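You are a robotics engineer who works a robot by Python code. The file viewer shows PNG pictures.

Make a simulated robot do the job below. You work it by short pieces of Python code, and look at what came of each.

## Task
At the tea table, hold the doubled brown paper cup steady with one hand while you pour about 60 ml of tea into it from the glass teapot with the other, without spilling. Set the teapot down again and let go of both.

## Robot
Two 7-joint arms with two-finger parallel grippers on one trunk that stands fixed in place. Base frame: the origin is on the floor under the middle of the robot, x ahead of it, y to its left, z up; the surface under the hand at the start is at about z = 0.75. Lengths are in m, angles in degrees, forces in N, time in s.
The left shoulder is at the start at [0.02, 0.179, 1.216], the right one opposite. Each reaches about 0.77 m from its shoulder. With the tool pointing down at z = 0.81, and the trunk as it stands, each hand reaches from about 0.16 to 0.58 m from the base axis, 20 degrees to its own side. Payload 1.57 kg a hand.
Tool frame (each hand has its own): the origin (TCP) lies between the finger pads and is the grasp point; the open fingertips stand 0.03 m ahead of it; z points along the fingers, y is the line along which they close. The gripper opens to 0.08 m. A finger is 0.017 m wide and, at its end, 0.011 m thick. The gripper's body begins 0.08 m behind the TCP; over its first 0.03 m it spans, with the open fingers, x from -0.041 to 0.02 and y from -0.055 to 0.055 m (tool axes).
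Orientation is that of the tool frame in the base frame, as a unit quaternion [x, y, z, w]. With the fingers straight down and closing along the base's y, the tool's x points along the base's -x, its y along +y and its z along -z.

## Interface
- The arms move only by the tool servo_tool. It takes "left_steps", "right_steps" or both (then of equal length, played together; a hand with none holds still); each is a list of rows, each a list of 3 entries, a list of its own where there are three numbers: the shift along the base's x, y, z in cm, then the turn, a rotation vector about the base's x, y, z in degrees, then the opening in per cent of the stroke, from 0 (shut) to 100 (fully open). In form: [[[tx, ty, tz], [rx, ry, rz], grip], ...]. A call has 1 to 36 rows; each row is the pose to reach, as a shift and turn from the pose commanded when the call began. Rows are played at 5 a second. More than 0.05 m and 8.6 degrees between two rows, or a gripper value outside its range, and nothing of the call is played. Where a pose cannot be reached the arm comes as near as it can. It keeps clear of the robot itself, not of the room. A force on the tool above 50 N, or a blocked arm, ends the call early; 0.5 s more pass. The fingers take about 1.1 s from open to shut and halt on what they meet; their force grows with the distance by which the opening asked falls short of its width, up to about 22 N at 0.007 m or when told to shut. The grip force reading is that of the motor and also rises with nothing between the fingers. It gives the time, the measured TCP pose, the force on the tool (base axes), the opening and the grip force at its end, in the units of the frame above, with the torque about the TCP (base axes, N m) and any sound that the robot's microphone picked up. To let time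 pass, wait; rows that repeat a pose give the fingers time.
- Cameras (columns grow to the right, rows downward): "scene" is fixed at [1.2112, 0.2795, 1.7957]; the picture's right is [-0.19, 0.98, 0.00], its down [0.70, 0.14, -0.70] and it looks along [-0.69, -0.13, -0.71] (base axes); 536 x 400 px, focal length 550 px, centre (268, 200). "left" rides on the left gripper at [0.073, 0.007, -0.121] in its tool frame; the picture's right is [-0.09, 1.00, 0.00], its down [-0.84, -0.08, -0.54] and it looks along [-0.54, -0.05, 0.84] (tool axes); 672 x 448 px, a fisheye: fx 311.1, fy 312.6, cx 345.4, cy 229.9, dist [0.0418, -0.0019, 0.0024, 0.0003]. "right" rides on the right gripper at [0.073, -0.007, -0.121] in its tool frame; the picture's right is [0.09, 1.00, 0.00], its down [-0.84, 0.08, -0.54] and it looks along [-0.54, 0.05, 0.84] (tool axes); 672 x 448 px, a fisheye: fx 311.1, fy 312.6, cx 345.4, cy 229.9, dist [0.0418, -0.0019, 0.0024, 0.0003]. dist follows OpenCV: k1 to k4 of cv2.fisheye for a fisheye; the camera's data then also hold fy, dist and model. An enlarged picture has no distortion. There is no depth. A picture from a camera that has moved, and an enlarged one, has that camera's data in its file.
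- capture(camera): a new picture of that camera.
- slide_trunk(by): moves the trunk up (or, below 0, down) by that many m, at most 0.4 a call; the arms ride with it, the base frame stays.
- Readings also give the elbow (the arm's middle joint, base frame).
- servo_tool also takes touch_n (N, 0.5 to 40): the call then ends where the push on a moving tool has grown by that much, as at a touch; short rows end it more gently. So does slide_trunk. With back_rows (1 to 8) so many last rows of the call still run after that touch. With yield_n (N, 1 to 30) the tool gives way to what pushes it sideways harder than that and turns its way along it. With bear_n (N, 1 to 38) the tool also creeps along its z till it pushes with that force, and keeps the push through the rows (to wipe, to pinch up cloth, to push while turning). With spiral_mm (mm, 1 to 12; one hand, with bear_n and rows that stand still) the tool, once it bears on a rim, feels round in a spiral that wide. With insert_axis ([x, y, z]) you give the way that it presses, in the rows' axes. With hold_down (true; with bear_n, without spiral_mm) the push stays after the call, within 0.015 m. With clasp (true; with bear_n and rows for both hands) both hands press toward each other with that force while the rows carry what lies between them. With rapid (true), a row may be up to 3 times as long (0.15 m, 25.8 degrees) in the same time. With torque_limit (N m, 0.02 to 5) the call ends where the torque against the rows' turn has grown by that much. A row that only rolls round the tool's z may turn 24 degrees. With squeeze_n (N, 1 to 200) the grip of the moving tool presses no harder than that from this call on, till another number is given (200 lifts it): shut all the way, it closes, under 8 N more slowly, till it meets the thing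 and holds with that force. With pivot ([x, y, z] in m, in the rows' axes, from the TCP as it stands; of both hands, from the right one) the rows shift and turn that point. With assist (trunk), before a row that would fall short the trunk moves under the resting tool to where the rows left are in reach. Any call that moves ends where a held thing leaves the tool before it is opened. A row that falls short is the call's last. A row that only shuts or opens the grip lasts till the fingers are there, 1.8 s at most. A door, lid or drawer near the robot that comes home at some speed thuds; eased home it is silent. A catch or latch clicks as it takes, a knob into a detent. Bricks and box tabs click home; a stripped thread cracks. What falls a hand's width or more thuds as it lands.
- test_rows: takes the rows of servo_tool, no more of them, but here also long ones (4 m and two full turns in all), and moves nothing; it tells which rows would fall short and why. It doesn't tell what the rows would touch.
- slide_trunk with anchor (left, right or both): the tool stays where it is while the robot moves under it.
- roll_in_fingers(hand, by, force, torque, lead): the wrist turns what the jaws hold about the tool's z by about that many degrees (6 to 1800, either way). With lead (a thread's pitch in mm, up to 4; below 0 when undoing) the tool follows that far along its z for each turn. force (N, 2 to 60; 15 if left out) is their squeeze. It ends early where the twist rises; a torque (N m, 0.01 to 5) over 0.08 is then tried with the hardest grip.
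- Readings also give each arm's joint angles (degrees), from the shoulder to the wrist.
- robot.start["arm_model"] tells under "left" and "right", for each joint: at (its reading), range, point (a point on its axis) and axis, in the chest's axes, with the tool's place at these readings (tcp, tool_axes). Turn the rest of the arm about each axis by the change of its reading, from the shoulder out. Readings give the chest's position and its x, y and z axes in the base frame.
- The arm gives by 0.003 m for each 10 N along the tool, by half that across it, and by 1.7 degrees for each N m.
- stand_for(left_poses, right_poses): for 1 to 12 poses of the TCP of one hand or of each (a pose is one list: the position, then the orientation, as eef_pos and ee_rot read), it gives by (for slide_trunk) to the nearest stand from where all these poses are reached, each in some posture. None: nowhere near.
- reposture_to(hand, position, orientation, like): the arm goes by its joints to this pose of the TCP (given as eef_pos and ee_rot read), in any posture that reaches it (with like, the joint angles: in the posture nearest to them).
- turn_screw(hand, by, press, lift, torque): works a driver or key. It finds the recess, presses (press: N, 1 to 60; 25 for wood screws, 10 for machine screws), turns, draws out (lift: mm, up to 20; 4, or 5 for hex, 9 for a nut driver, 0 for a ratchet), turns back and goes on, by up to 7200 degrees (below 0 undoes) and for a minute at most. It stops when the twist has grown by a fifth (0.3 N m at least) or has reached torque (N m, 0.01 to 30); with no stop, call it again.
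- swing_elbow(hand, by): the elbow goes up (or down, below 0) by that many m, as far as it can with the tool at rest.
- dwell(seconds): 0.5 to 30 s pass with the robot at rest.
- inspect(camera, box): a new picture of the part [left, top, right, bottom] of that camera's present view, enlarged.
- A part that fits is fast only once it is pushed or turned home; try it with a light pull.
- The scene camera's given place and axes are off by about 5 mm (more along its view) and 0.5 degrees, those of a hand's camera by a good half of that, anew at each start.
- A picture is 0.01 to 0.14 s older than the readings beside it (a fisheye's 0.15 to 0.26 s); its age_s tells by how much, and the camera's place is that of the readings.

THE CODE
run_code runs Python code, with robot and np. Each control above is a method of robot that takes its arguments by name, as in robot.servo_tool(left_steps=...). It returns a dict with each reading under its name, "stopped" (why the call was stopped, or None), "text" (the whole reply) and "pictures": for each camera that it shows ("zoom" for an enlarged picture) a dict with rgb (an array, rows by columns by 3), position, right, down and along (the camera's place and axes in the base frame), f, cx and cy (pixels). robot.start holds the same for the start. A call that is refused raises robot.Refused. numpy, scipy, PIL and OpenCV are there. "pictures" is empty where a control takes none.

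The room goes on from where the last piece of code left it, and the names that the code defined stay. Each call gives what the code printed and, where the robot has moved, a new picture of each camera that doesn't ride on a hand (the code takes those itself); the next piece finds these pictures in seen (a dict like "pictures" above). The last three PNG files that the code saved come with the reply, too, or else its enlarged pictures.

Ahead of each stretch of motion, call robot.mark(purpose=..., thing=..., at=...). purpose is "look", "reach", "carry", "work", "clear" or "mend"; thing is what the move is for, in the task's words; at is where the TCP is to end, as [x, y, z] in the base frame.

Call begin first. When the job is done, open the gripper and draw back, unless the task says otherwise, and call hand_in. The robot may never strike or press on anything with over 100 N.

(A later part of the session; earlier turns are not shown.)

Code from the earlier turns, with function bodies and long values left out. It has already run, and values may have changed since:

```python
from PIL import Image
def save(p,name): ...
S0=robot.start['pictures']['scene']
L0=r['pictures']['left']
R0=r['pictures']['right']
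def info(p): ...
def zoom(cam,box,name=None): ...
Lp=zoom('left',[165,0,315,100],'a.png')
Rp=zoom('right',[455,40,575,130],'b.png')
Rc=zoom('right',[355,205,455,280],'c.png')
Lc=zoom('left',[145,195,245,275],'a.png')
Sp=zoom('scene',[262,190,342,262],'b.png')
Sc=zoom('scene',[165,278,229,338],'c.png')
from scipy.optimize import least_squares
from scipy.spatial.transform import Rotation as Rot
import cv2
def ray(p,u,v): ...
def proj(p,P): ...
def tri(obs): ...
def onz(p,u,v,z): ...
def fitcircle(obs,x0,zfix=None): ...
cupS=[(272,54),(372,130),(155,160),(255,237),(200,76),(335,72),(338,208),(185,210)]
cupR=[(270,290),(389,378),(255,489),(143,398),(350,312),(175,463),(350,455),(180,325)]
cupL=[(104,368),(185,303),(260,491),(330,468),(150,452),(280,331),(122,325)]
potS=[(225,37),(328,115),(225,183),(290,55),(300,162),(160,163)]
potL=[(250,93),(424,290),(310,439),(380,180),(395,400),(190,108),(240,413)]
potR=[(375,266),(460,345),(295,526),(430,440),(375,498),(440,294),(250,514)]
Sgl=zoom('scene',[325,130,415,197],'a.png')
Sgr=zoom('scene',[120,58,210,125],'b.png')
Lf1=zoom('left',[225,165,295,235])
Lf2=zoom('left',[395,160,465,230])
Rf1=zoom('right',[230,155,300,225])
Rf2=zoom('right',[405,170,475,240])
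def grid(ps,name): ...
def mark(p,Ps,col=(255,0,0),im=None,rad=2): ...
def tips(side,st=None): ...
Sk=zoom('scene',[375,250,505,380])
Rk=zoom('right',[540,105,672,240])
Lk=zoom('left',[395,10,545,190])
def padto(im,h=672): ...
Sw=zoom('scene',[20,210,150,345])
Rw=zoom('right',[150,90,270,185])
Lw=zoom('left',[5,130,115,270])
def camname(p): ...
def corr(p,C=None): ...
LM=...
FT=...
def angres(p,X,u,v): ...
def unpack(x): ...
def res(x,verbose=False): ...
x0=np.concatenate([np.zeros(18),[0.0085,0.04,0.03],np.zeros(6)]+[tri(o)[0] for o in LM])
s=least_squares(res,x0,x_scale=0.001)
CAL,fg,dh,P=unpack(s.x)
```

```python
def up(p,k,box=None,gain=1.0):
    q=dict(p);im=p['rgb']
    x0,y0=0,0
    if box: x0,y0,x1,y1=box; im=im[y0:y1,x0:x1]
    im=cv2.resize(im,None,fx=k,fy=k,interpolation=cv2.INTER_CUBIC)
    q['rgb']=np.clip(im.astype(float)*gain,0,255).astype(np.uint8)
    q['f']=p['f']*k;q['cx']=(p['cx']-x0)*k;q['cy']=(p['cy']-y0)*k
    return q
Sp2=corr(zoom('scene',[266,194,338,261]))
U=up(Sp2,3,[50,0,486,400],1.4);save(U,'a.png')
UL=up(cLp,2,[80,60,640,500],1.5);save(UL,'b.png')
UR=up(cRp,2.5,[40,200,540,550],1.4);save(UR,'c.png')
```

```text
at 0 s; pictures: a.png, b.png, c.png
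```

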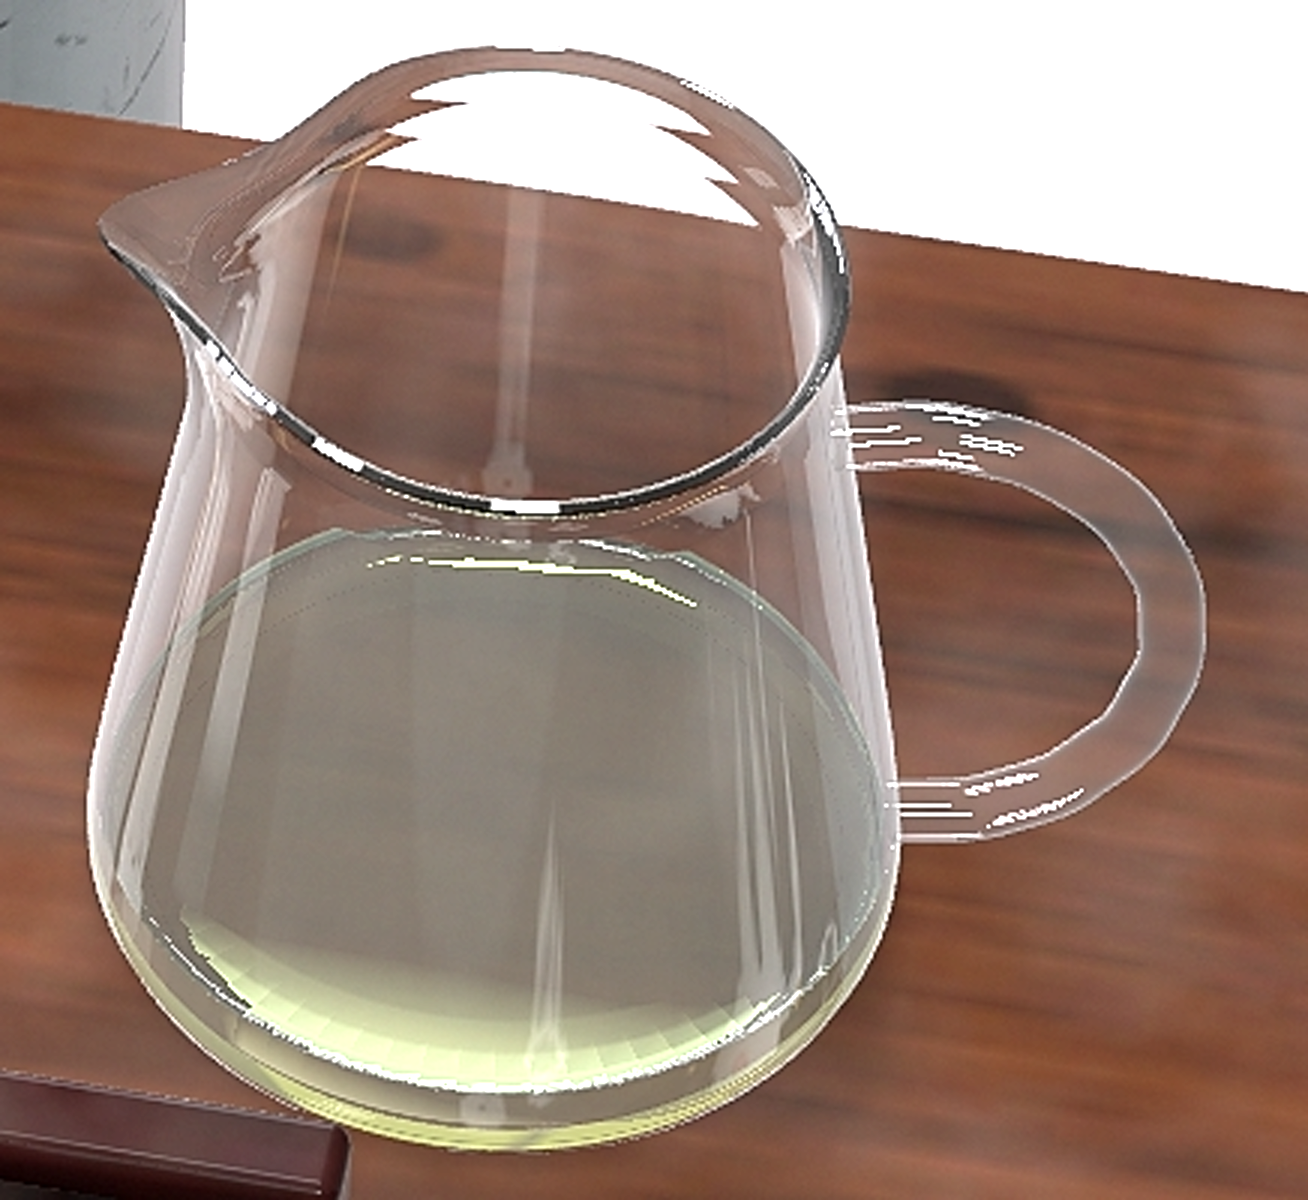

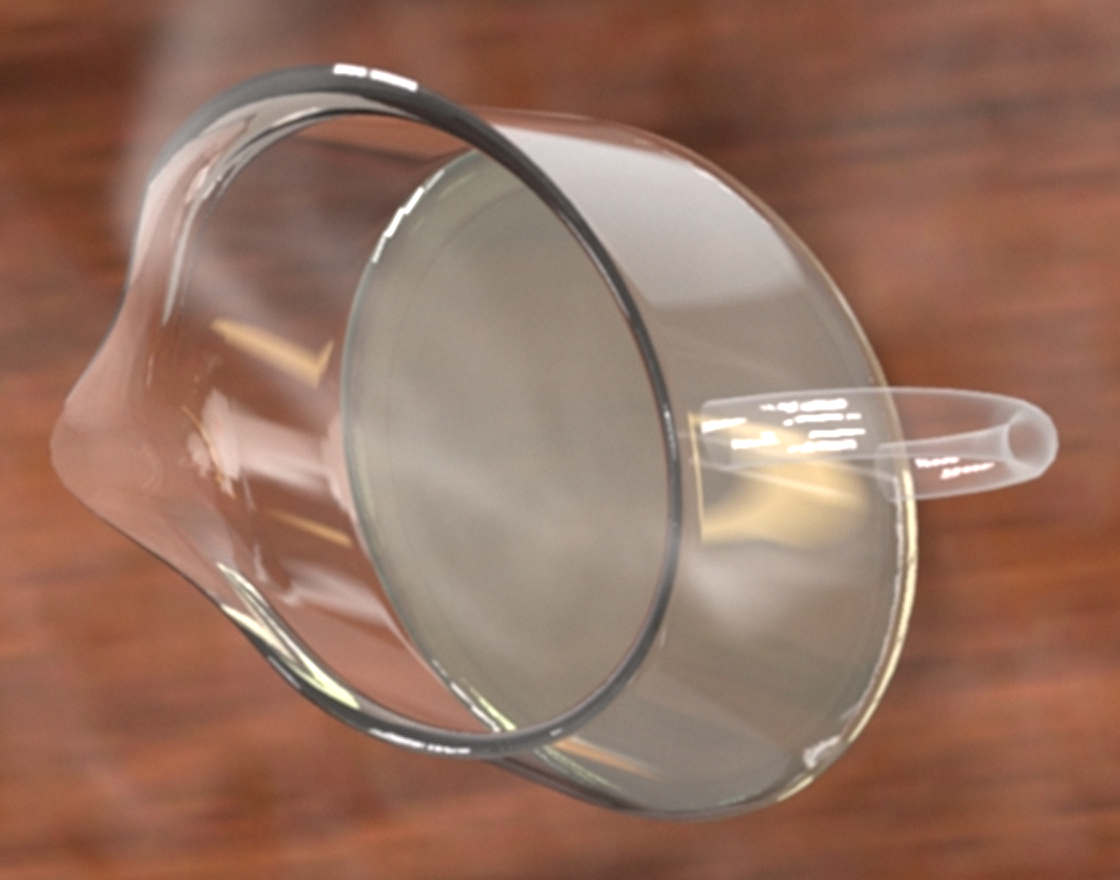

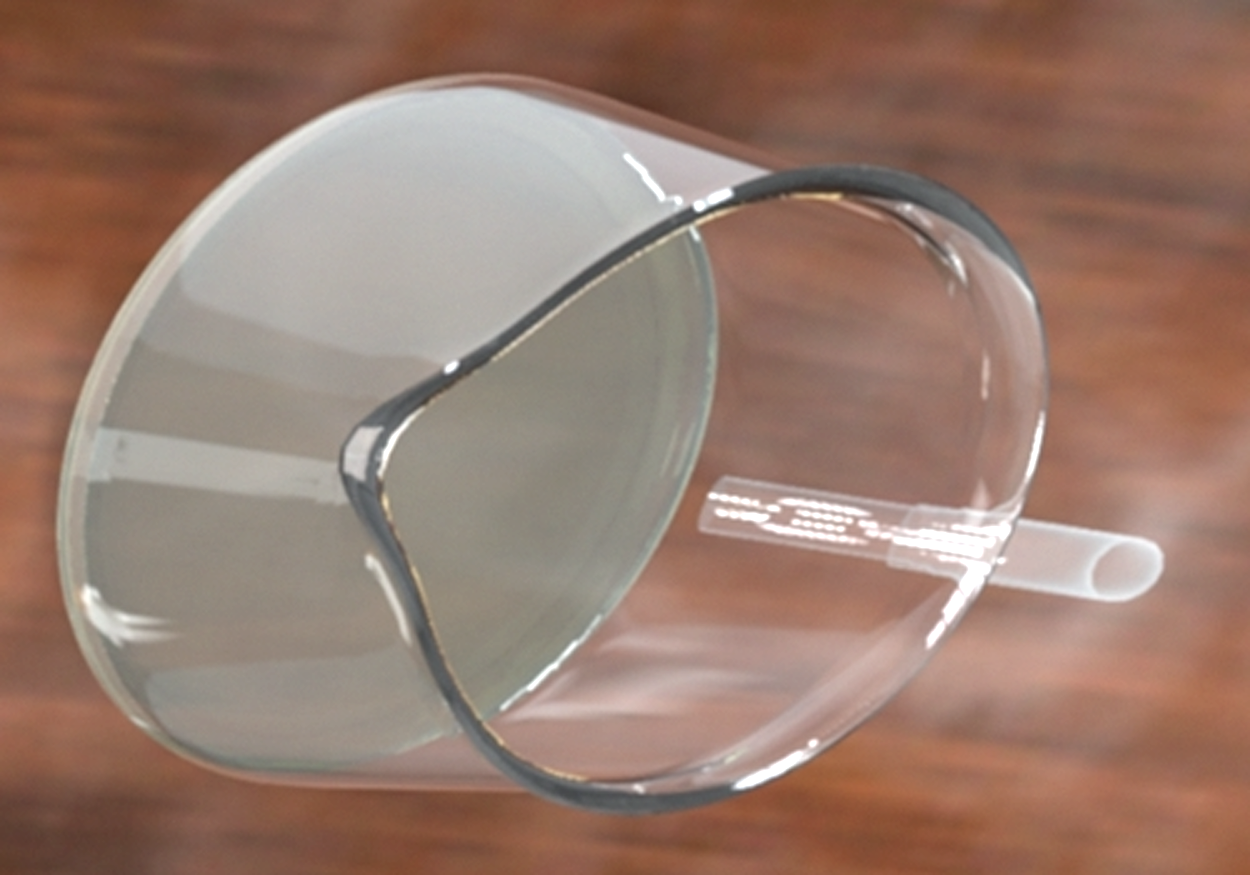

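```python
tS=[(100,830),(150,920),(250,1020),(370,1072),(500,1090),(650,1072),(770,1020),(840,950),(885,830),(850,700),(760,600),(650,548),(450,533),(290,555),(200,612),(130,700)]
tL=[(342,400),(352,510),(385,590),(440,668),(500,722),(375,255),(420,190),(478,150)]
tR=[(718,330),(700,235),(700,450),(660,540),(600,620),(520,697)]
print(fitcircle([(U,tS)],[0.33,0.18,0.77,0.05],0.768))
print(fitcircle([(UL,tL),(UR,tR)],[0.33,0.18,0.77,0.05]))
print(fitcircle([(U,tS),(UL,tL),(UR,tR)],[0.33,0.18,0.77,0.05]))
rS=[(530,48),(700,85),(810,170),(851,285),(820,400),(720,480),(530,516),(390,485)]
rL=[(340,64),(460,103),(570,200),(650,340),(683,500),(660,650),(590,725),(480,758),(370,738),(240,90)]
rR=[(850,165),(950,192),(1025,275),(1050,380),(1020,520),(930,660),(810,765),(650,813),(570,802)]
print('rim',fitcircle([(U,rS),(UL,rL),(UR,rR)],[0.33,0.18,0.87,0.04]))
print('spout',tri([(U,97,230),(UL,50,447),(UR,339,462)]))
print('handle top root',tri([(U,835,437),(UL,703,435),(UR,900,537)]))
print('handle low root',tri([(U,890,812),(UL,882,472),(UR,708,505)]))
print('handle end',tri([(UL,1030,440),(UR,1127,568)]))
def onplane(p,u,v,P0,n):
    o,d=ray(p,u,v);return o+d*((np.array(P0)-o)@n)/(d@n)
for u,v in [(835,437),(920,432),(1000,445),(1080,478),(1140,535),(1172,600),(1170,665),(1130,738),(1050,787),(970,810),(890,812),(1206,620),(1138,620)]:
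    print(u,v,onplane(U,u,v,[0.3338,0.1805,0],np.array([1,-0.04,0])))
```

```text
(array([0.3375, 0.1807, 0.7566, 0.052 ]), array([ 2.3,  0. , -0.3, -1. , -1.4, -0.8,  0.4,  0.6,  1.1,  0.7,  0.6, -0.5, -3.1,  0.1,  0.3,  0.8]))
(array([0.3327, 0.1798, 0.7743, 0.0495]), array([-0.5,  0.8,  0.5, -0.2, -0.8, -0.6,  0. ,  0.6, -0.2, -0. , -0.1, -0.1, -0.3,  0.8]))
(array([0.334 , 0.1806, 0.7648, 0.0529]), array([ 2. , -0.1, -0.2, -0.9, -1.3, -1. ,  0. ,  0. ,  0.2, -0.6, -0.9, -2.1, -4.6, -1.1, -0.7,  0. ,  1.4,  2.2,  1.3, -0.4, -2.2,  1.2,  1.2,
        1.1,  1.4,  1.1,  1.4,  1.2,  0.3,  0.4]))
rim (array([0.334 , 0.181 , 0.8685, 0.0417]), array([-0.3,  0. , -0.1, -0.5,  0.4,  0.5,  0.3, -0.1,  0.4,  0.1, -0.4, -0.8, -0.7,  0.7,  0. , -0.2,  0.6, -0.1,  0.3,  0.1, -0. ,  0.4,  0.4,
       -0. ,  0.4, -0.5, -0.9]))
spout (array([0.3315, 0.1236, 0.8638]), [1.0, 2.3, 1.6])
handle top root (array([0.3354, 0.221 , 0.8479]), [1.0, 0.8, 0.3])
handle low root (array([0.3357, 0.2338, 0.7755]), [0.4, 0.4, 0.4])
handle end (array([0.3379, 0.2704, 0.8305]), [0.9, 0.9])
835 437 [0.3355 0.222  0.8479]
920 432 [0.3359 0.233  0.8517]
1000 445 [0.3363 0.2434 0.8519]
1080 478 [0.3367 0.2542 0.8483]
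1140 535 [0.3371 0.2628 0.8395]
1172 600 [0.3373 0.2681 0.8282]
1170 665 [0.3373 0.2689 0.8155]
1130 738 [0.3372 0.265  0.7996]
1050 787 [0.3368 0.2553 0.7869]
970 810 [0.3364 0.245  0.7793]
890 812 [0.336  0.2343 0.7759]
1206 620 [0.3375 0.2728 0.8255]
1138 620 [0.3371 0.264  0.8231]
at 0 s; pictures: none, as the robot has not moved
```

```python
Sk2=corr(zoom('scene',[385,200,525,330],'a.png'))
Lt=corr(zoom('left',[490,20,650,160]));Rt=corr(zoom('right',[400,190,540,320]))
grid([Lt,Rt],'b.png')
Sa=corr(zoom('scene',[310,0,460,150],'c.png'))
print('kettle spout tip',tri([(cLk,533,80),(cRk,659,300)]))
print('knob',tri([(cLk,492,453),(cRk,538,490)]))
print('spout root',tri([(cLk,385,255),(cRk,432,335)]))
AM=robot.start['arm_model']
def fk(side,q,zs=1.2153,full=False):
    m=AM[side];R=np.eye(3);t=np.zeros(3);pts=[];axs=[]
    for i in range(7):
        p=np.array(m['point'][i]);a=np.array(m['axis'][i]);a=a/np.linalg.norm(a)
        pts.append(R@p+t+[0,0,zs]);axs.append(R@a)
        Ri=Rot.from_rotvec(a*np.radians(q[i]-m['at'][i])).as_matrix()
        t=t+R@(p-Ri@p);R=R@Ri
    P=R@np.array(m['tcp'])+t+[0,0,zs];T=R@np.array(m['tool_axes']).T
    return (P,T,np.array(pts),np.array(axs)) if full else (P,T)
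for e in (2,10,15,20,25,30,40,50,60):
    q=list(AM['left']['at']);q[3]=e;_,_,pts,_=fk('left',q,full=True);print(e,np.linalg.norm(pts[5]-pts[1]))
```

```text
kettle spout tip (array([0.352 , 0.5158, 0.9296]), [0.2, 0.2])
knob (array([0.4556, 0.523 , 0.9478]), [0.6, 0.6])
spout root (array([0.3946, 0.5205, 0.8496]), [2.2, 2.2])
2 0.5609729724976013
10 0.562873209820325
15 0.5626705202515033
20 0.5613984368614516
25 0.5590593926041328
30 0.5556578613493004
40 0.5456953859123971
50 0.5315872231136466
60 0.513441351733884
at 0 s; pictures: a.png, b.png, c.png
```

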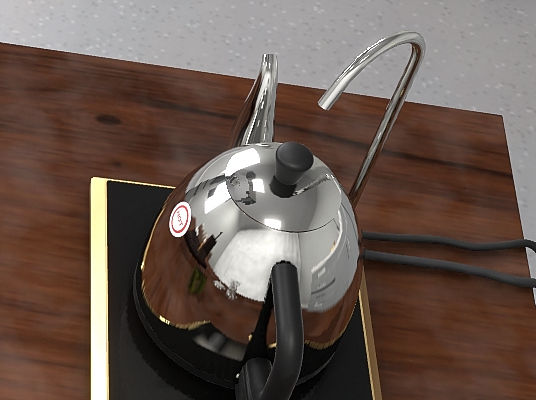

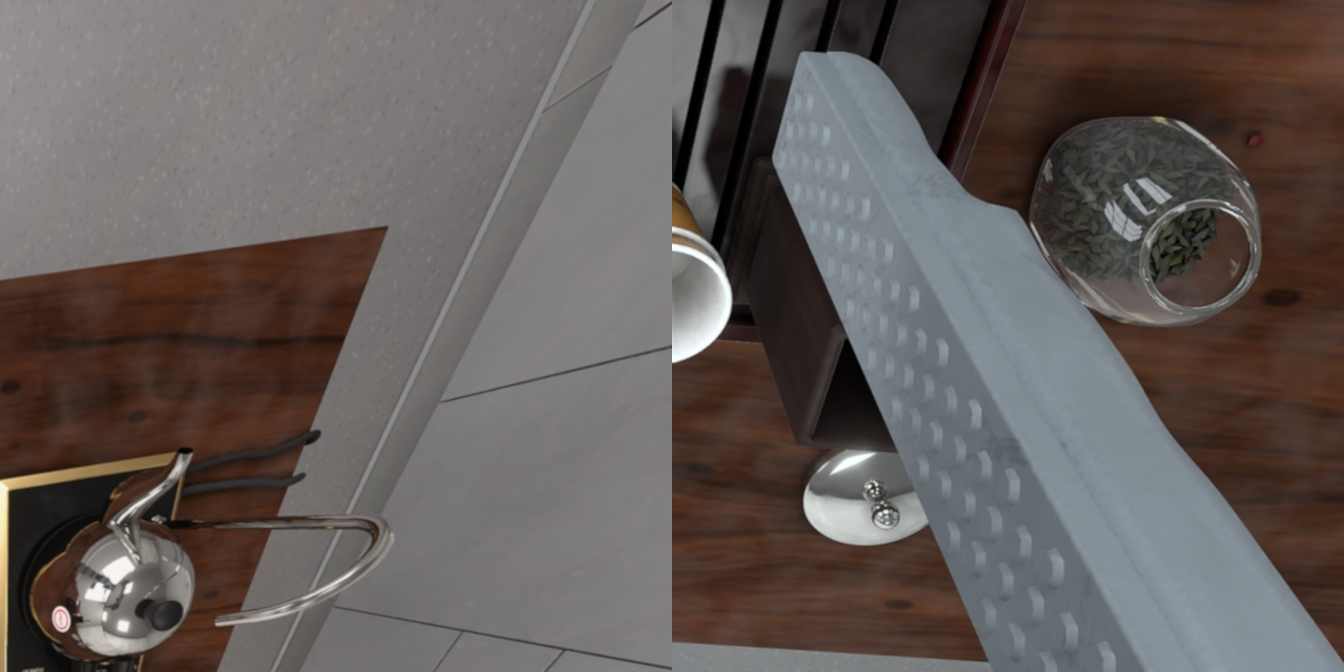

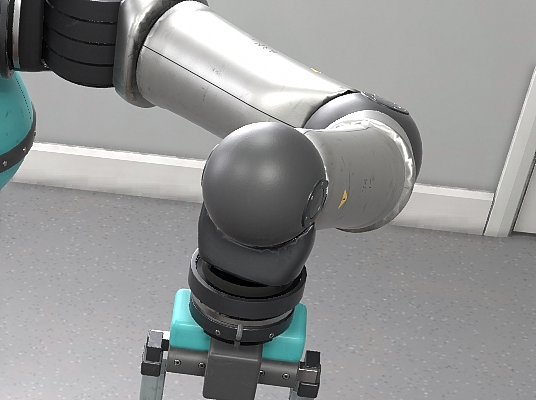

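```python
print('kettle spout outline')
for u,v in [(343,240),(352,200),(385,155),(430,128),(480,115),(505,100),(520,80),(548,82),(520,150),(460,200),(425,240)]:
    print(u,v,onplane(cLk,u,v,[0.352,0.5158,0],np.array([-0.07,1,0])))
for u,v in [(400,322),(425,305),(455,290),(520,290),(600,300),(640,298)]:
    print(u,v,onplane(cRk,u,v,[0.352,0.5158,0],np.array([-0.07,1,0])))
print('tap',tri([(Sk2,324,104),(Lt,217,622)]),tri([(Sk2,410,36),(Lt,388,535)]))
print('table edge',onz(Sk2,0,42,0.75),onz(Sk2,503,115,0.75))
def toolR(head,pitch,roll=0):
    h,p=np.radians([head,pitch])
    z=np.array([np.cos(h)*np.cos(p),np.sin(h)*np.cos(p),-np.sin(p)])
    x=np.array([np.cos(h)*np.sin(p),np.sin(h)*np.sin(p),np.cos(p)])
    return np.stack([x,np.cross(z,x),z],1)@Rot.from_euler('z',roll,degrees=True).as_matrix()
def ik(side,P,T,zs,q0,w=0.0005,elb=None):
    rg=np.array(AM[side]['range']);q0=np.clip(q0,rg[:,0]+.01,rg[:,1]-.01)
    def f(q):
        p,t,pts,_=fk(side,q,zs,True)
        r=np.concatenate([(p-P)*100,Rot.from_matrix(t@T.T).as_rotvec()*20,(q-q0)*w])
        return r if elb is None else np.append(r,(pts[3,2]-elb)*3)
    s=least_squares(f,q0,bounds=(rg[:,0],rg[:,1]))
    p,t,pts,_=fk(side,s.x,zs,True)
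    return s.x,np.linalg.norm(p-P),np.degrees(Rot.from_matrix(t@T.T).magnitude()),pts
for name,side,P,T in [('pick','left',[0.324,0.255,0.845],toolR(-82,4)),('pour','left',[0.572,0.041,1.02],toolR(-14,86)),('cup','right',[0.617,0.019,0.845],toolR(52,28))]:
  for q0 in ([40,40,-20,60,0,-80,50],[40,40,-20,60,-150,80,-100],[40,40,-20,60,150,80,-100],[80,10,-70,30,-90,80,0],[80,10,0,30,0,80,0]):
    q,e,a,pts=ik(side,np.array(P),T,1.19,np.array(q0,float));print(name,q.round(0),round(e,4),round(a,1),pts[3],pts[5])
```

```text
kettle spout outline
343 240 [0.3907 0.5185 0.8117]
352 200 [0.3761 0.5175 0.8164]
385 155 [0.3626 0.5165 0.8416]
430 128 [0.3575 0.5162 0.8735]
480 115 [0.3575 0.5162 0.9044]
505 100 [0.3553 0.516  0.917 ]
520 80 [0.3513 0.5157 0.923 ]
548 82 [0.3538 0.5159 0.937 ]
520 150 [0.3692 0.517  0.9298]
460 200 [0.3805 0.5178 0.9009]
425 240 [0.392  0.5186 0.8817]
400 322 [0.3893 0.5184 0.8302]
425 305 [0.3765 0.5175 0.8369]
455 290 [0.365  0.5167 0.8463]
520 290 [0.3586 0.5163 0.8755]
600 300 [0.3564 0.5161 0.9097]
640 298 [0.3523 0.5158 0.9229]
tap (array([0.4518, 0.5285, 0.9941]), [1.1, 1.1]) (array([0.4067, 0.5785, 1.0217]), [1.3, 1.3])
table edge [0.2032 0.3405 0.75  ] [0.2037 0.7483 0.75  ]
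pick [   9.   24.   26.   59.   98. -115.   76.] 0.0 0.0 [0.0857 0.3092 0.9363] [0.2948 0.4624 0.8596]
pick [   9.   24.   26.   59.  -82.  115. -104.] 0.0 0.0 [0.0858 0.3092 0.9362] [0.2948 0.4624 0.8596]
pick [  75.   20.  147.   67.   91.  115. -172.] 0.0081 8.2 [0.2746 0.2911 1.099 ] [0.3037 0.4564 0.8871]
pick [   5.   38.    1.   59.  -58.  100. -109.] 0.0 0.0 [0.068  0.359  0.9642] [0.2948 0.4624 0.8596]
pick [   5.   41.   -4.   59.  -53.   98. -111.] 0.0 0.0 [0.0677 0.3687 0.9722] [0.2948 0.4624 0.8596]
pour [  81.  -21.   28.   30.  -32. -103.  172.] 0.0 0.0 [0.2969 0.0864 1.1722] [0.5578 0.0445 1.2295]
pour [  80.  -10.  -17.   30. -164.  105.    4.] 0.0 0.0 [0.3057 0.1199 1.1676] [0.5578 0.0445 1.2295]
pour [ 80. -18.  13.  30. 164. 105.  -4.] 0.0 0.0 [0.2999 0.0969 1.1676] [0.5578 0.0445 1.2295]
pour [ 92.   0. -80.  30. -99.  93.  15.] 0.0 0.0 [0.311  0.1517 1.2031] [0.5578 0.0445 1.2295]
pour [ 94.   0. -89.  30. -90.  90.  16.] 0.0 0.0 [0.3107 0.1524 1.2104] [0.5578 0.0445 1.2295]
cup [ 44. -12.  17.  41.  40. -55. 102.] 0.0 0.0 [ 0.2391 -0.1276  1.003 ] [ 0.5028 -0.1271  0.9435]
cup [  43.   -6.   -0.   41. -126.   50.  -73.] 0.0 0.0 [ 0.2391 -0.1497  0.9982] [ 0.5028 -0.1271  0.9436]
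cup [ 65.  14. -97.  41. 164. -20.  89.] 0.0 0.0 [ 0.2816 -0.2224  1.0663] [ 0.5028 -0.1271  0.9435]
cup [ 50.   9. -49.  41. -83.  33. -66.] 0.0 0.0 [ 0.2551 -0.2058  1.0178] [ 0.5028 -0.1271  0.9436]
cup [ 53.  11. -58.  41. -74.  29. -67.] 0.0 0.0 [ 0.26   -0.2126  1.0259] [ 0.5028 -0.1271  0.9436]
at 0 s; pictures: none, as the robot has not moved
```

```python
PC=np.array([0.3337,0.1806,0.75]);CC=np.array([0.6243,0.0283,0.801])
def sil(p,pts):
    for u,v in pts:
        zz=np.linspace(0.752,0.868,117);rr=np.array([np.linalg.norm(onz(p,u,v,z)[:2]-PC[:2]) for z in zz]);yield rr
env=np.min(np.array(list(sil(U,[(186,350),(188,395),(170,480),(145,580),(120,680),(98,765),(86,830),(92,890),(125,965),(200,1055),(350,1135),(520,1153),(700,1110),(820,1015),(885,915),(900,850),(893,760),(880,650),(866,540),(853,470),(842,370)]))),0)
envR=np.min(np.array(list(sil(UR,[(770,168),(700,140),(620,108),(550,83),(480,72),(400,86),(300,128),(200,205),(110,330),(57,520),(75,640),(140,733),(230,778),(350,786),(500,790)]))),0)
envL=np.min(np.array(list(sil(UL,[(480,104),(580,113),(660,137),(760,200),(850,310),(918,540),(880,700),(790,800),(690,822),(620,808),(560,785),(500,762)]))),0)
for i in range(0,117,4): print(round(0.752+i*0.001,3),env[i].round(4),envR[i].round(4),envL[i].round(4))
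prof_o=np.array([[0,0.048],[0.003,0.053],[0.008,0.0553],[0.014,0.0553],[0.0255,0.0533],[0.098,0.0400],[0.106,0.039],[0.112,0.0395],[0.118,0.0415]])
def potpts(n=48,m=60,inner=False):
    hs=np.linspace(0,0.118,m);an=np.linspace(-np.pi,np.pi,n,endpoint=False)
    H,A=np.meshgrid(hs,an);r=np.interp(H,*prof_o.T)-(0.002 if inner else 0)
    b=np.exp(-(A/0.36)**2)*np.clip((H-0.088)/0.03,0,1)**2
    r=r+0.015*b;H=H-0.003*b
    return np.stack([r*np.cos(A),r*np.sin(A),H],-1)
POTH=-92.3
def potR(head,tilt): return (Rot.from_euler('z',head,degrees=True)*Rot.from_euler('y',tilt,degrees=True)).as_matrix()
W=potpts(72,13).reshape(-1,3)@potR(POTH,0).T+PC
Image.fromarray(mark(U,W)).save('a.png');Image.fromarray(mark(UL,W)).save('b.png')
g=0.001;X,Y,Z=np.meshgrid(np.arange(-.06,.06,g)+g/2,np.arange(-.06,.06,g)+g/2,np.arange(0.004,.118,g)+g/2,indexing='ij')
ins=np.hypot(X,Y)<np.interp(Z,*prof_o.T)-0.0025
VX,VZ=X[ins],Z[ins]
for h in (0.016,0.018,0.02,0.022,0.024,0.026): print(h,(VZ<h).sum()/1000)
line=potpts(inner=True)[24]
for t in range(50,104,2):
    th=np.radians(t);hz=lambda s,h:-s*np.sin(th)+h*np.cos(th)
    lev=hz(line[:,0],line[:,2])[30:].max()
    print(t,(hz(VX,VZ)<lev).sum()/1000,(hz(VX,VZ)<hz(0.056,0.115)).sum()/1000,(hz(VX,VZ)<hz(0.039,0.118)).sum()/1000)
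```

```text
0.752 0.0519 0.0535 0.0541
0.756 0.0534 0.055 0.0547
0.76 0.055 0.0559 0.0551
0.764 0.055 0.0555 0.0546
0.768 0.0543 0.055 0.054
0.772 0.0536 0.0542 0.0533
0.776 0.0529 0.0534 0.0526
0.78 0.0524 0.0526 0.0519
0.784 0.0521 0.052 0.0513
0.788 0.0515 0.0514 0.0507
0.792 0.0507 0.0509 0.0501
0.796 0.05 0.0501 0.0496
0.8 0.0494 0.0492 0.0491
0.804 0.0491 0.0484 0.0486
0.808 0.0487 0.0476 0.0478
0.812 0.0478 0.047 0.0471
0.816 0.047 0.0464 0.0465
0.82 0.0464 0.0458 0.0459
0.824 0.0456 0.0449 0.0453
0.828 0.0447 0.0441 0.0448
0.832 0.0442 0.0434 0.0443
0.836 0.044 0.0428 0.0439
0.84 0.0439 0.0423 0.0435
0.844 0.0428 0.0419 0.0432
0.848 0.0419 0.0417 0.043
0.852 0.0414 0.0416 0.0427
0.856 0.0413 0.0416 0.0426
0.86 0.0415 0.0418 0.0425
0.864 0.042 0.0421 0.0425
0.868 0.0428 0.0425 0.0425
0.016 103.828
0.018 120.988
0.02 137.948
0.022 154.64
0.024 171.128
0.026 187.416
50 358.98 321.228 465.494
52 333.7 291.526 439.558
54 309.392 262.954 412.096
56 285.694 235.714 384.3
58 262.49 209.86 356.674
60 240.812 185.342 329.444
62 219.55 162.356 302.964
64 199.606 140.672 277.148
66 180.498 120.412 252.214
68 162.698 101.63 228.074
70 145.796 84.04 204.612
72 130.016 68.298 182.548
74 115.234 53.914 161.098
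76 101.462 41.054 140.838
78 88.096 29.358 120.914
80 75.716 19.58 102.258
82 63.822 11.676 84.912
84 52.952 5.64 68.476
86 42.9 1.68 53.15
88 33.584 0.088 39.124
90 26.514 0.0 26.514
92 17.706 0.0 15.658
94 11.182 0.0 7.078
96 5.812 0.0 1.412
98 1.962 0.0 0.0
100 0.382 0.0 0.0
102 1.076 0.0 0.0
at 0 s; pictures: a.png, b.png
```

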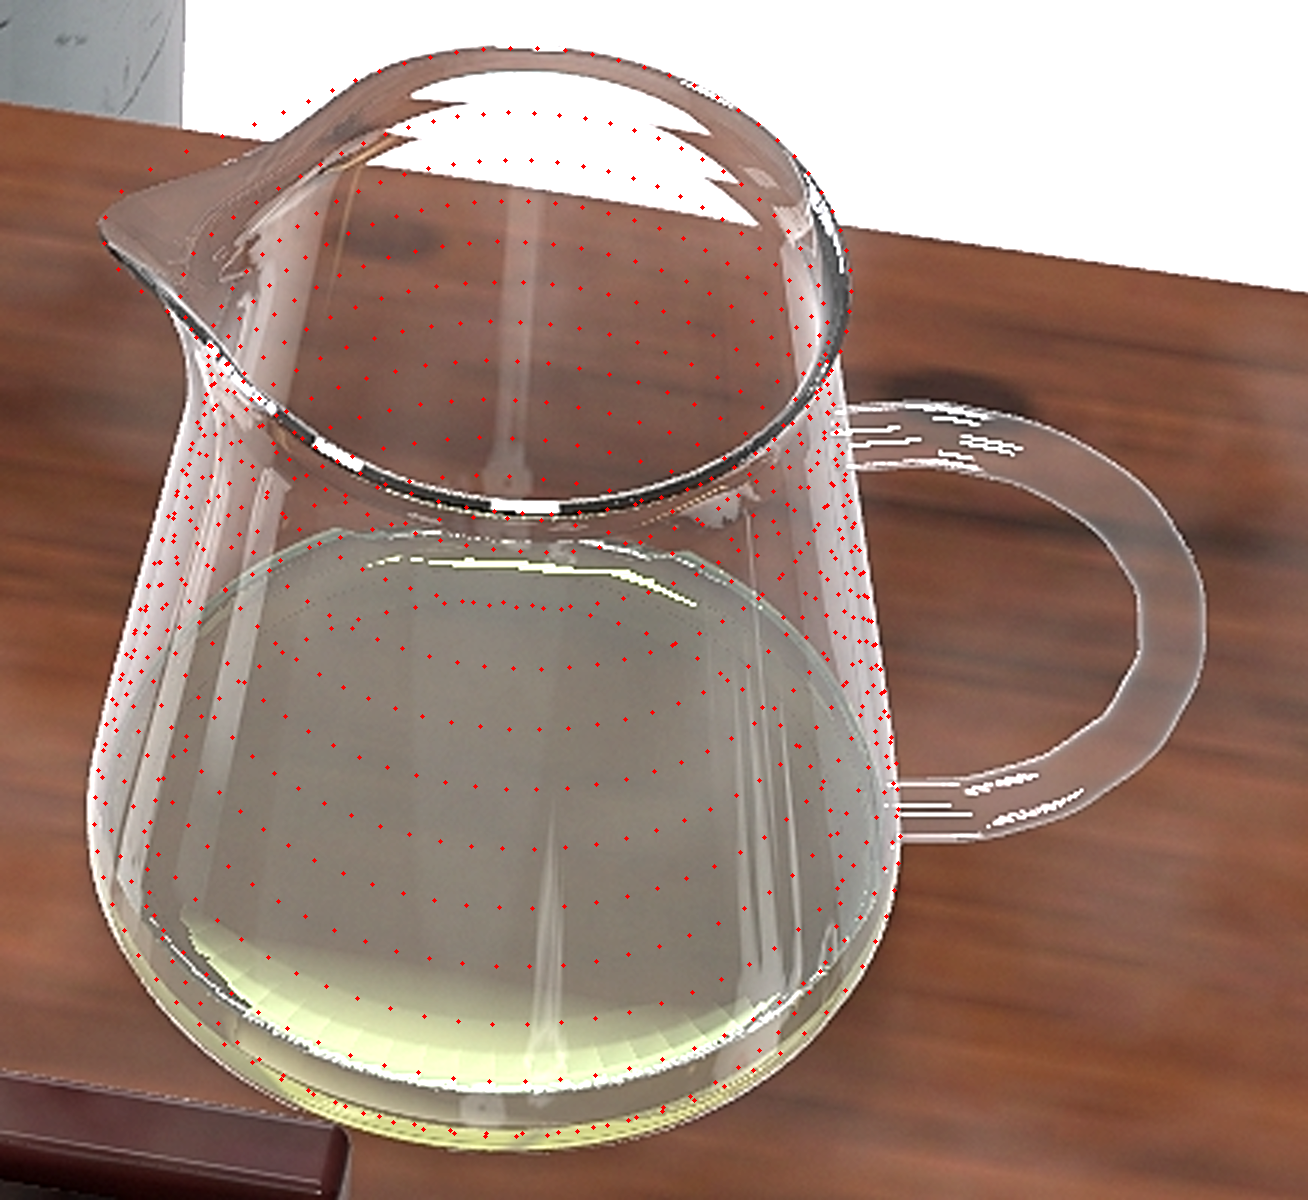

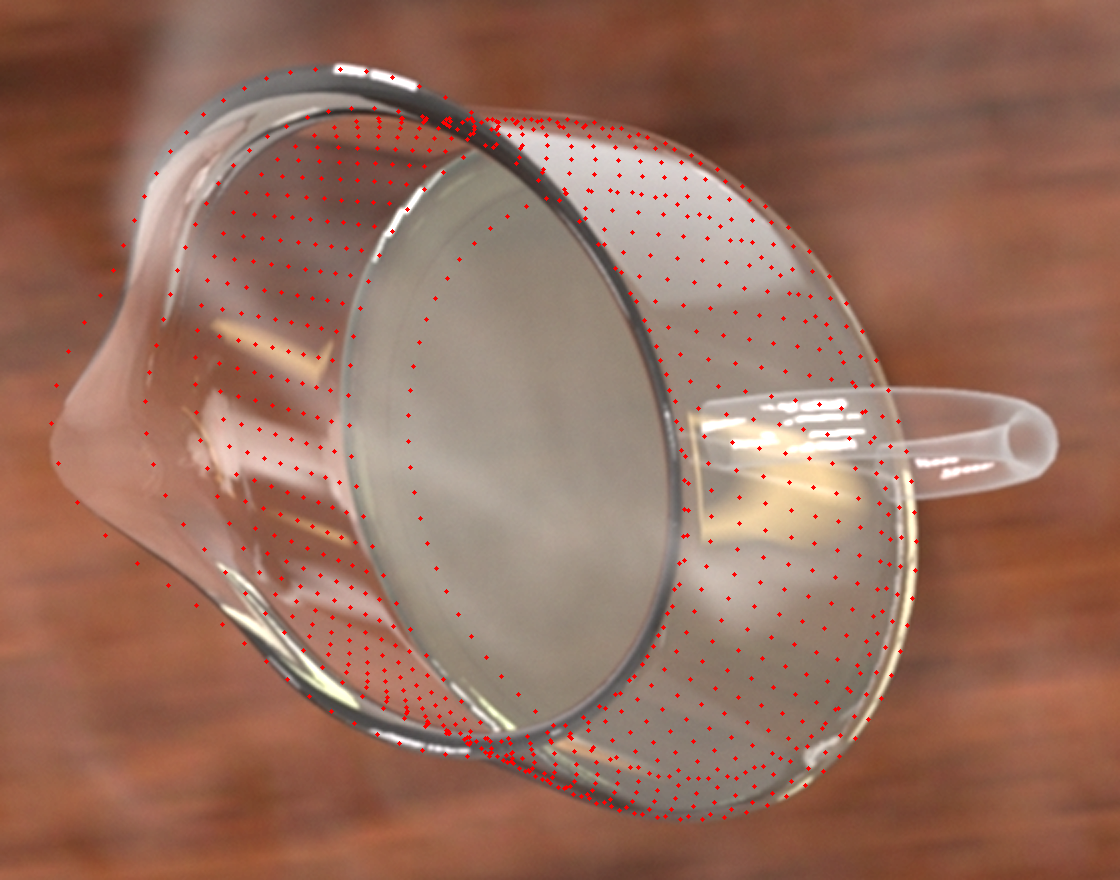

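```python
prof_o=np.array([[0,0.050],[0.003,0.054],[0.009,0.0555],[0.014,0.0552],[0.026,0.053],[0.094,0.0418],[0.104,0.0402],[0.112,0.0402],[0.118,0.0417]])
PP=potpts(48,20).reshape(-1,3)
LIP=np.array([0.057,0,0.114])
def boxd(P,lo,hi):
    lo=np.array(lo);hi=np.array(hi);q=np.maximum(lo-P,P-hi)
    return np.linalg.norm(np.maximum(q,0),axis=-1)+np.minimum(q.max(-1),0)
def gboxes(g,side):
    cy=-0.007 if side=='right' else 0.007;B=[]
    for s in(-1,1):
        for z0,z1,t,w in[(-0.01,0.03,0.012,0.0085),(-0.06,-0.01,0.015,0.0085),(-0.1,-0.06,0.016,0.012)]:
            a,b=sorted([s*g/2,s*(g/2+t)]);B.append(([-w,a,z0],[w,b,z1]))
    B+=[([-0.02,-0.047,-0.14],[0.022,0.047,-0.08]),([-0.041,-0.018,-0.13],[0,0.018,-0.08]),([-0.037,-0.037,-0.245],[0.037,0.037,-0.13]),([0.02,cy-0.025,-0.16],[0.1,cy+0.025,-0.108])]
    return B
def gd(P,t,R,g,side):
    Q=(P-t)@R;return np.min([boxd(Q,*b).min() for b in gboxes(g,side)])
HOLD=([0.5945,0.0855,0.8],[0.656,0.1495,0.923])
def potpose(head,tilt,lip): R=potR(head,tilt);return lip-R@LIP,R
def lippos(head,back,z): h=np.radians(head);return np.array([CC[0]-back*np.cos(h),CC[1]-back*np.sin(h),z])
def toolinpot(al,rt=0.0445,ht=0.0945):
    T=toolR(0,al);return np.array([-rt,0,ht])-0.03*T[:,2],T
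out=[]
tp,Tp=toolinpot(0)
for ph in(-14,-20,-25,-30,-35):
  for lz in (0.897,0.907):
    Ps=[];
    for th in(58,66,74,82):
        o,R=potpose(ph,th,lippos(ph,0.014,lz));Ps.append(PP@R.T+o)
    Ps=np.vstack(Ps);dh_=boxd(Ps,*HOLD).min()
    o,R=potpose(ph,82,lippos(ph,0.016,lz));wl=o+R@(tp-0.21*Tp[:,2])
    for rh in(45,50,55,60,65,70,75):
      for rp in(10,15,20,25,30):
        T=toolR(rh,rp);t=np.array([CC[0],CC[1],0.842])-0.016*T[:,2];wr=t-0.21*T[:,2]
        d=gd(Ps,t,T,0.056,'right')
        zs=np.arange(1.05,1.22,0.005)
        rl=np.sqrt((wl[0]-.02)**2+(wl[1]-.179)**2+(wl[2]-zs)**2);rr=np.sqrt((wr[0]-.02)**2+(wr[1]+.179)**2+(wr[2]-zs)**2)
        i=np.argmin(np.maximum(rl,rr));out.append((ph,lz,rh,rp,dh_,d,zs[i],rl[i],rr[i]))
out=np.array(out)
for lz in(0.897,0.907):
  for lim in(0.545,0.55,0.555,0.56,0.565,0.57):
    o=out[(out[:,1]==lz)&(np.maximum(out[:,7],out[:,8])<lim)]
    if len(o): print(lim);print(o[np.argsort(-np.minimum(o[:,4],o[:,5]))[:3]])
```

```text
0.545
[[-14.       0.897   45.      10.       0.0119   0.0126   1.18     0.5425   0.5399]
 [-14.       0.897   50.      10.       0.0119   0.0206   1.165    0.5442   0.5428]
 [-14.       0.897   50.      15.       0.0119   0.016    1.175    0.543    0.5406]]
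0.55
[[-14.       0.897   45.      10.       0.0119   0.0126   1.18     0.5425   0.5399]
 [-14.       0.897   50.      10.       0.0119   0.0206   1.165    0.5442   0.5428]
 [-14.       0.897   50.      15.       0.0119   0.016    1.175    0.543    0.5406]]
0.555
[[-14.       0.897   45.      10.       0.0119   0.0126   1.18     0.5425   0.5399]
 [-14.       0.897   50.      10.       0.0119   0.0206   1.165    0.5442   0.5428]
 [-14.       0.897   50.      15.       0.0119   0.016    1.175    0.543    0.5406]]
0.56
[[-14.       0.897   45.      10.       0.0119   0.0126   1.18     0.5425   0.5399]
 [-14.       0.897   50.      10.       0.0119   0.0206   1.165    0.5442   0.5428]
 [-14.       0.897   50.      15.       0.0119   0.016    1.175    0.543    0.5406]]
0.565
[[-14.       0.897   45.      10.       0.0119   0.0126   1.18     0.5425   0.5399]
 [-14.       0.897   50.      10.       0.0119   0.0206   1.165    0.5442   0.5428]
 [-14.       0.897   50.      15.       0.0119   0.016    1.175    0.543    0.5406]]
0.57
[[-14.       0.897   45.      10.       0.0119   0.0126   1.18     0.5425   0.5399]
 [-14.       0.897   50.      10.       0.0119   0.0206   1.165    0.5442   0.5428]
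 [-14.       0.897   50.      15.       0.0119   0.016    1.175    0.543    0.5406]]
0.545
[[-14.       0.907   45.      10.       0.0148   0.0163   1.185    0.543    0.5427]
 [-14.       0.907   50.      15.       0.0148   0.0196   1.18     0.5436   0.5431]
 [-14.       0.907   55.      25.       0.0148   0.0161   1.175    0.5442   0.5431]]
0.55
[[-14.       0.907   45.      10.       0.0148   0.0163   1.185    0.543    0.5427]
 [-14.       0.907   50.      10.       0.0148   0.0244   1.17     0.5448   0.5454]
 [-14.       0.907   50.      15.       0.0148   0.0196   1.18     0.5436   0.5431]]
0.555
[[-14.       0.907   45.      10.       0.0148   0.0163   1.185    0.543    0.5427]
 [-14.       0.907   50.      10.       0.0148   0.0244   1.17     0.5448   0.5454]
 [-14.       0.907   50.      15.       0.0148   0.0196   1.18     0.5436   0.5431]]
0.56
[[-14.       0.907   45.      10.       0.0148   0.0163   1.185    0.543    0.5427]
 [-14.       0.907   50.      10.       0.0148   0.0244   1.17     0.5448   0.5454]
 [-14.       0.907   50.      15.       0.0148   0.0196   1.18     0.5436   0.5431]]
0.565
[[-14.       0.907   45.      10.       0.0148   0.0163   1.185    0.543    0.5427]
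 [-14.       0.907   50.      10.       0.0148   0.0244   1.17     0.5448   0.5454]
 [-14.       0.907   50.      15.       0.0148   0.0196   1.18     0.5436   0.5431]]
0.57
[[-14.       0.907   45.      10.       0.0148   0.0163   1.185    0.543    0.5427]
 [-14.       0.907   50.      10.       0.0148   0.0244   1.17     0.5448   0.5454]
 [-14.       0.907   50.      15.       0.0148   0.0196   1.18     0.5436   0.5431]]
at 0 s; pictures: none, as the robot has not moved
```

```python
def quat(T): return [float(v) for v in Rot.from_matrix(T).as_quat()]
def pose(t,T): return [float(v) for v in t]+quat(T)
for ph in(-6,-10,-14):
    Ps=np.vstack([PP@R.T+o for o,R in[potpose(ph,th,lippos(ph,0.014,0.899)) for th in(58,66,74,82)]])
    for rh,rp in[(52,15),(55,15),(58,15),(55,18)]:
        T=toolR(rh,rp);t=np.array([CC[0],CC[1],0.842])-0.014*T[:,2];wr=t-0.21*T[:,2]
        print(ph,rh,rp,boxd(Ps,*HOLD).min().round(4),gd(Ps,t,T,0.056,'right').round(4),np.linalg.norm(wr-[.02,-.179,1.155]).round(4))
TR=toolR(55,15);tR=np.array([CC[0],CC[1],0.842])-0.014*TR[:,2]
Rg=potR(-87.3,0);tG=PC+Rg@tp;TG=Rg@Tp
print(tG,tR)
for th in(76,80,84,88):
    o,R=potpose(-10,th,lippos(-10,0.014,0.897))
    r=robot.stand_for(left_poses=[pose(tG,TG),pose(o+R@tp,R@Tp)],right_poses=[pose(tR,TR)]);print(th,np.linalg.norm(o+R@(tp-0.21*Tp[:,2])-[.02,.179,1.155]),r['text'])
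```

```text
-6 52 15 0.0195 0.0068 0.537
-6 55 15 0.0195 0.0109 0.5445
-6 58 15 0.0195 0.0155 0.5526
-6 55 18 0.0195 0.0083 0.5412
-10 52 15 0.0161 0.0124 0.537
-10 55 15 0.0161 0.0171 0.5445
-10 58 15 0.0161 0.0216 0.5526
-10 55 18 0.0161 0.0144 0.5412
-14 52 15 0.0123 0.0187 0.537
-14 55 15 0.0123 0.0226 0.5445
-14 58 15 0.0123 0.0246 0.5526
-14 55 18 0.0123 0.0199 0.5412
[0.3302 0.255  0.8445] [0.6165 0.0172 0.8456]
76 0.512235689040468 by: -0.1
80 0.5358319916896199 by: None
84 0.5595962135777467 by: None
88 0.5833991537893674 by: None
at 0 s; pictures: scene
```

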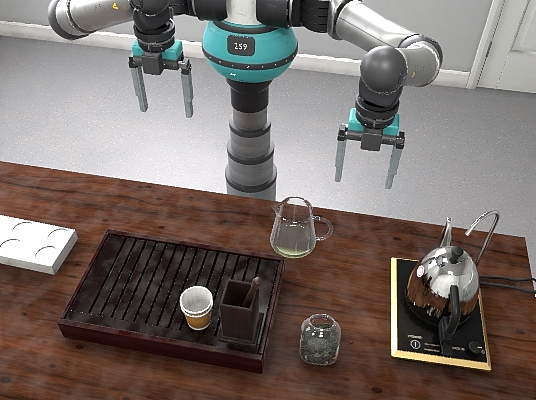

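```python
print('pick',robot.stand_for(left_poses=[pose(tG,TG)])['text'],'cup',robot.stand_for(right_poses=[pose(tR,TR)])['text'])
for th in(76,78,80,81,82,83,84,85):
    o,R=potpose(-10,th,lippos(-10,0.014,0.897))
    print(th,np.linalg.norm(o+R@(tp-0.21*Tp[:,2])-[.02,.179,1.2153]).round(4),robot.stand_for(left_poses=[pose(o+R@tp,R@Tp)])['text'])
l0=np.array(robot.start['left_eef_pos'])
for d in(0.53,0.54,0.55,0.555,0.56,0.565,0.58):
    tgt=np.array([0.02+d,0.179,1.2153-0.21])
    print(d,robot.test_rows(left_steps=[[list(map(float,(tgt-l0)*100)),[0,0,0],100]])['text'])
```

```text
pick by: -0.2 cup by: -0.2
76 0.5077 by: 0.0
78 0.5192 by: 0.0
80 0.5308 by: 0.0
81 0.5366 by: None
82 0.5425 by: None
83 0.5483 by: None
84 0.5542 by: None
85 0.5602 by: None
0.53 every row is in reach
0.54 every row is in reach
0.55 every row is in reach
0.555 every row is in reach
0.56 every row is in reach
0.565 every row is in reach
0.58 left hand would fall short: row 1 (row 1: the arm is stretched; short by 0.025 m and 0.0 degrees; no clear posture reaches the last pose from here; it does with the tool turned by [21.0, -21.0, 0.0] degrees about the base axes; with assist the robot looks for a place from which the rows are in reach)
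at 0 s; pictures: scene
```

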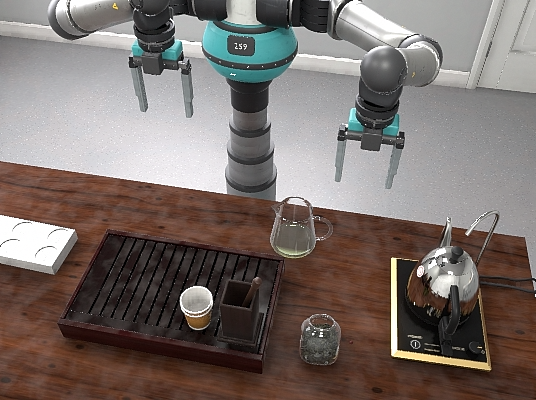

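```python
ZS=1.1553
tp,Tp=toolinpot(-4,0.0448,0.096)
GH=-87.3
Rg=potR(GH,0);PCg=PC+np.array([0.0015,0,0]);tG=PCg+Rg@tp;TG=Rg@Tp
print(tG,tG-0.21*TG[:,2],np.linalg.norm(tG-0.21*TG[:,2]-[.02,.179,ZS]))
qG,e,a,pts=ik('left',tG,TG,ZS,np.array([8,48,-15,55,-48,98,-111.]));print(qG.round(0),e,a,pts[3])
tPre=np.array([0.326,0.272,0.95]);TPre=toolR(-78,12)
qP,e,a,pts=ik('left',tPre,TPre,ZS,np.array([20,60,-25,85,-48,90,-111.]));print(qP.round(0),e,a,pts[3],pts[5])
q0=np.array(AM['left']['at'])
for s_ in np.linspace(0,1,11):
    p,T,pts,_=fk('left',q0+(qP-q0)*s_,ZS,True);print(round(s_,1),p,T[:,2].round(2),pts[5],(p+T@[0.073,0,-0.121]))
def rows_from(side,poses,grips,cur):
    t0,T0=cur
    if np.isscalar(grips): grips=[grips]*len(poses)
    return [[[float(v) for v in (t-t0)*100],[float(v) for v in Rot.from_matrix(T@T0.T).as_rotvec(degrees=True)],float(g)] for (t,T),g in zip(poses,grips)]
def cur_of(st,side): return np.array(st[side+'_eef_pos']),Rot.from_quat(st[side+'_ee_rot']).as_matrix()
def slerp(T0,T1,s): return Rot.from_rotvec(Rot.from_matrix(T1@T0.T).as_rotvec()*s).as_matrix()@T0
def ease(n,a=0.25):
    x=(np.arange(n)+0.5)/n;v=np.minimum(1,np.minimum(x/a,(1-x)/a));return np.cumsum(v)/v.sum()
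tr0,Tr0=cur_of(robot.start,'right');tr0=tr0-[0,0,0.06]
TR=toolR(55,15);tR=np.array([CC[0],CC[1],0.842])-0.014*TR[:,2]
tRpre=tR-0.075*TR[:,2]+[0,0,0.005]
print('rot',Rot.from_matrix(TR@Tr0.T).as_rotvec(degrees=True),np.linalg.norm(tRpre-0.21*TR[:,2]-[.02,-.179,ZS]))
q=np.array(AM['right']['at'])
for s_ in np.linspace(0,1,13)[1:]:
    q,e,a,pts=ik('right',tr0+(tRpre-tr0)*s_,slerp(Tr0,TR,s_),ZS,q,0.002);print(q.round(0),round(e,4),round(a,1),pts[5])
```

```text
[0.3317 0.2552 0.8439] [0.3218 0.4645 0.8293] 0.5281131686260152
[  14.   43.  -14.   52.  -43.  105. -112.] 1.3682578801292544e-07 5.0775878431274844e-05 [0.0981 0.372  0.9495]
[   2.   86.  -31.   93.   -9.   69. -116.] 8.975823730220545e-07 0.000332742191819568 [0.0457 0.4688 1.1225] [0.2833 0.4729 0.9937]
0.0 [0.4565 0.3159 1.0652] [ 0.  0. -1.] [0.4565 0.3159 1.2752] [0.3835 0.3159 1.1862]
0.1 [0.5079 0.3415 1.0232] [ 0.25  0.01 -0.97] [0.4546 0.3395 1.2263] [0.4075 0.3519 1.122 ]
0.2 [0.5492 0.3757 0.9983] [ 0.49  0.07 -0.87] [0.446  0.3619 1.1807] [0.4299 0.395  1.0716]
0.3 [0.5772 0.409  0.99  ] [ 0.69  0.12 -0.71] [0.4319 0.3829 1.1393] [0.449  0.4399 1.0408]
0.4 [0.591  0.4311 0.9947] [ 0.85  0.14 -0.52] [0.4134 0.4023 1.103 ] [0.4627 0.4778 1.0314]
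0.5 [0.5904 0.4341 1.0055] [ 0.95  0.07 -0.32] [0.3918 0.4199 1.0723] [0.4693 0.4985 1.0395]
0.6 [0.575  0.4155 1.0137] [ 0.98 -0.09 -0.16] [0.3686 0.4354 1.0471] [0.4664 0.4956 1.0555]
0.7 [0.5426 0.3789 1.0121] [ 0.94 -0.33 -0.07] [0.3451 0.4486 1.0274] [0.4505 0.4701 1.0684]
0.8 [0.4903 0.3342 0.9975] [ 0.8  -0.6  -0.07] [0.3224 0.4594 1.0125] [0.4179 0.4313 1.0703]
0.9 [0.4171 0.2944 0.9736] [ 0.55 -0.82 -0.13] [0.3016 0.4675 1.0016] [0.3677 0.3941 1.0607]
1.0 [0.326 0.272 0.95 ] [ 0.2  -0.96 -0.21] [0.2833 0.4729 0.9937] [0.3045 0.3729 1.0466]
rot [  79.4415   41.4863 -103.5591] 0.4965753598718725
[  96.   30.  -68.   91.  102. -110.   74.] 0.0 0.0 [ 0.4186 -0.0964  1.3076]
[  91.   31.  -67.   88.  102. -104.   78.] 0.0 0.0 [ 0.4404 -0.1197  1.2814]
[ 87.  33. -65.  85. 103. -98.  82.] 0.0 0.0 [ 0.4579 -0.1429  1.252 ]
[ 82.  35. -64.  83. 104. -92.  85.] 0.0 0.0 [ 0.471  -0.165   1.2196]
[ 77.  37. -63.  82. 105. -85.  89.] 0.0 0.0 [ 0.4797 -0.1849  1.1848]
[ 72.  38. -61.  80. 107. -77.  92.] 0.0 0.0 [ 0.4844 -0.2018  1.148 ]
[ 66.  38. -59.  79. 108. -70.  95.] 0.0 0.0 [ 0.4853 -0.2149  1.11  ]
[ 61.  38. -58.  77. 110. -62.  98.] 0.0 0.0 [ 0.4832 -0.2236  1.0713]
[ 56.  37. -56.  76. 111. -54. 100.] 0.0 0.0 [ 0.4787 -0.2275  1.0327]
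[ 50.  36. -54.  74. 113. -46. 102.] 0.0 0.0 [ 0.4725 -0.2262  0.9949]
[ 46.  33. -52.  71. 115. -38. 104.] 0.0 0.0 [ 0.4655 -0.2197  0.9586]
[ 41.  29. -49.  68. 118. -31. 105.] 0.0 0.0 [ 0.4586 -0.2083  0.9243]
at 0 s; pictures: none, as the robot has not moved
```

```python
tap=np.array([[0.4518,0.5285,0.9941],[0.44,0.542,1.015],[0.425,0.56,1.027],[0.4067,0.5785,1.0217],[0.40,0.586,0.99],[0.40,0.586,0.9]])
ket=np.array([[0.352,0.5158,0.9296],[0.365,0.508,0.90],[0.36,0.516,0.875],[0.37,0.503,0.86],[0.363,0.516,0.84],[0.38,0.502,0.84],[0.4556,0.51,0.955]]+[[0.456+r*np.cos(a),0.523+r*np.sin(a),z] for r,z in[(0.085,0.79),(0.082,0.82),(0.075,0.85),(0.06,0.88),(0.04,0.905)] for a in np.linspace(0,6.28,36)])
OB=np.vstack([tap,ket])
for tt,hd,pt in[((0.33,0.26,1.04),-75,12),((0.335,0.25,1.06),-70,12),((0.335,0.25,1.08),-70,15),((0.34,0.24,1.08),-65,15)]:
    qP,e,a,pts=ik('left',np.array(tt),toolR(hd,pt),1.2153,np.array([10,65,-25,100,-25,65,-111.]));print(tt,hd,pt,qP.round(0),pts[3],pts[5])
    ds=[];dev=[]
    for s_ in np.linspace(0,1,21):
        p,T=fk('left',q0+(qP-q0)*s_,1.2153);ds.append(gd(OB,p,T,0.08,'left'));dev.append(p)
    print(min(ds),np.max(dev,0),np.min(dev,0))
poses=[(tr0+[0,0,0.06]+(tRpre-tr0)*s_,slerp(Tr0,TR,s_)) for s_ in ease(22)]
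print(robot.test_rows(right_steps=rows_from('right',poses,100,cur_of(robot.start,'right')))['text'])
```

```text
(0.33, 0.26, 1.04) -75 12 [-24.  71.  15. 101. -29.  69. -93.] [0.0096 0.4571 1.1242] [0.2768 0.4584 1.0837]
0.07972272404728971 [0.6039 0.4184 1.1366] [0.33 0.26 1.04]
(0.335, 0.25, 1.06) -70 12 [-27.  66.  23. 108. -36.  64. -82.] [-0.0055  0.4495  1.1062] [0.2647 0.443  1.1037]
0.09732567734722858 [0.6062 0.4014 1.166 ] [0.335 0.25  1.06 ]
(0.335, 0.25, 1.08) -70 15 [-24.  65.  28. 110. -41.  66. -73.] [-0.0029  0.4491  1.1047] [0.2656 0.4406 1.1344]
0.11466512717891462 [0.6091 0.4003 1.2058] [0.335 0.25  1.08 ]
(0.34, 0.24, 1.08) -65 15 [-27.  63.  30. 115. -46.  60. -69.] [-0.0127  0.4452  1.0979] [0.2543 0.4238 1.1344]
0.11918015115267733 [0.6057 0.3909 1.2036] [0.34 0.24 1.08]
every row is in reach
at 0 s; pictures: scene
```

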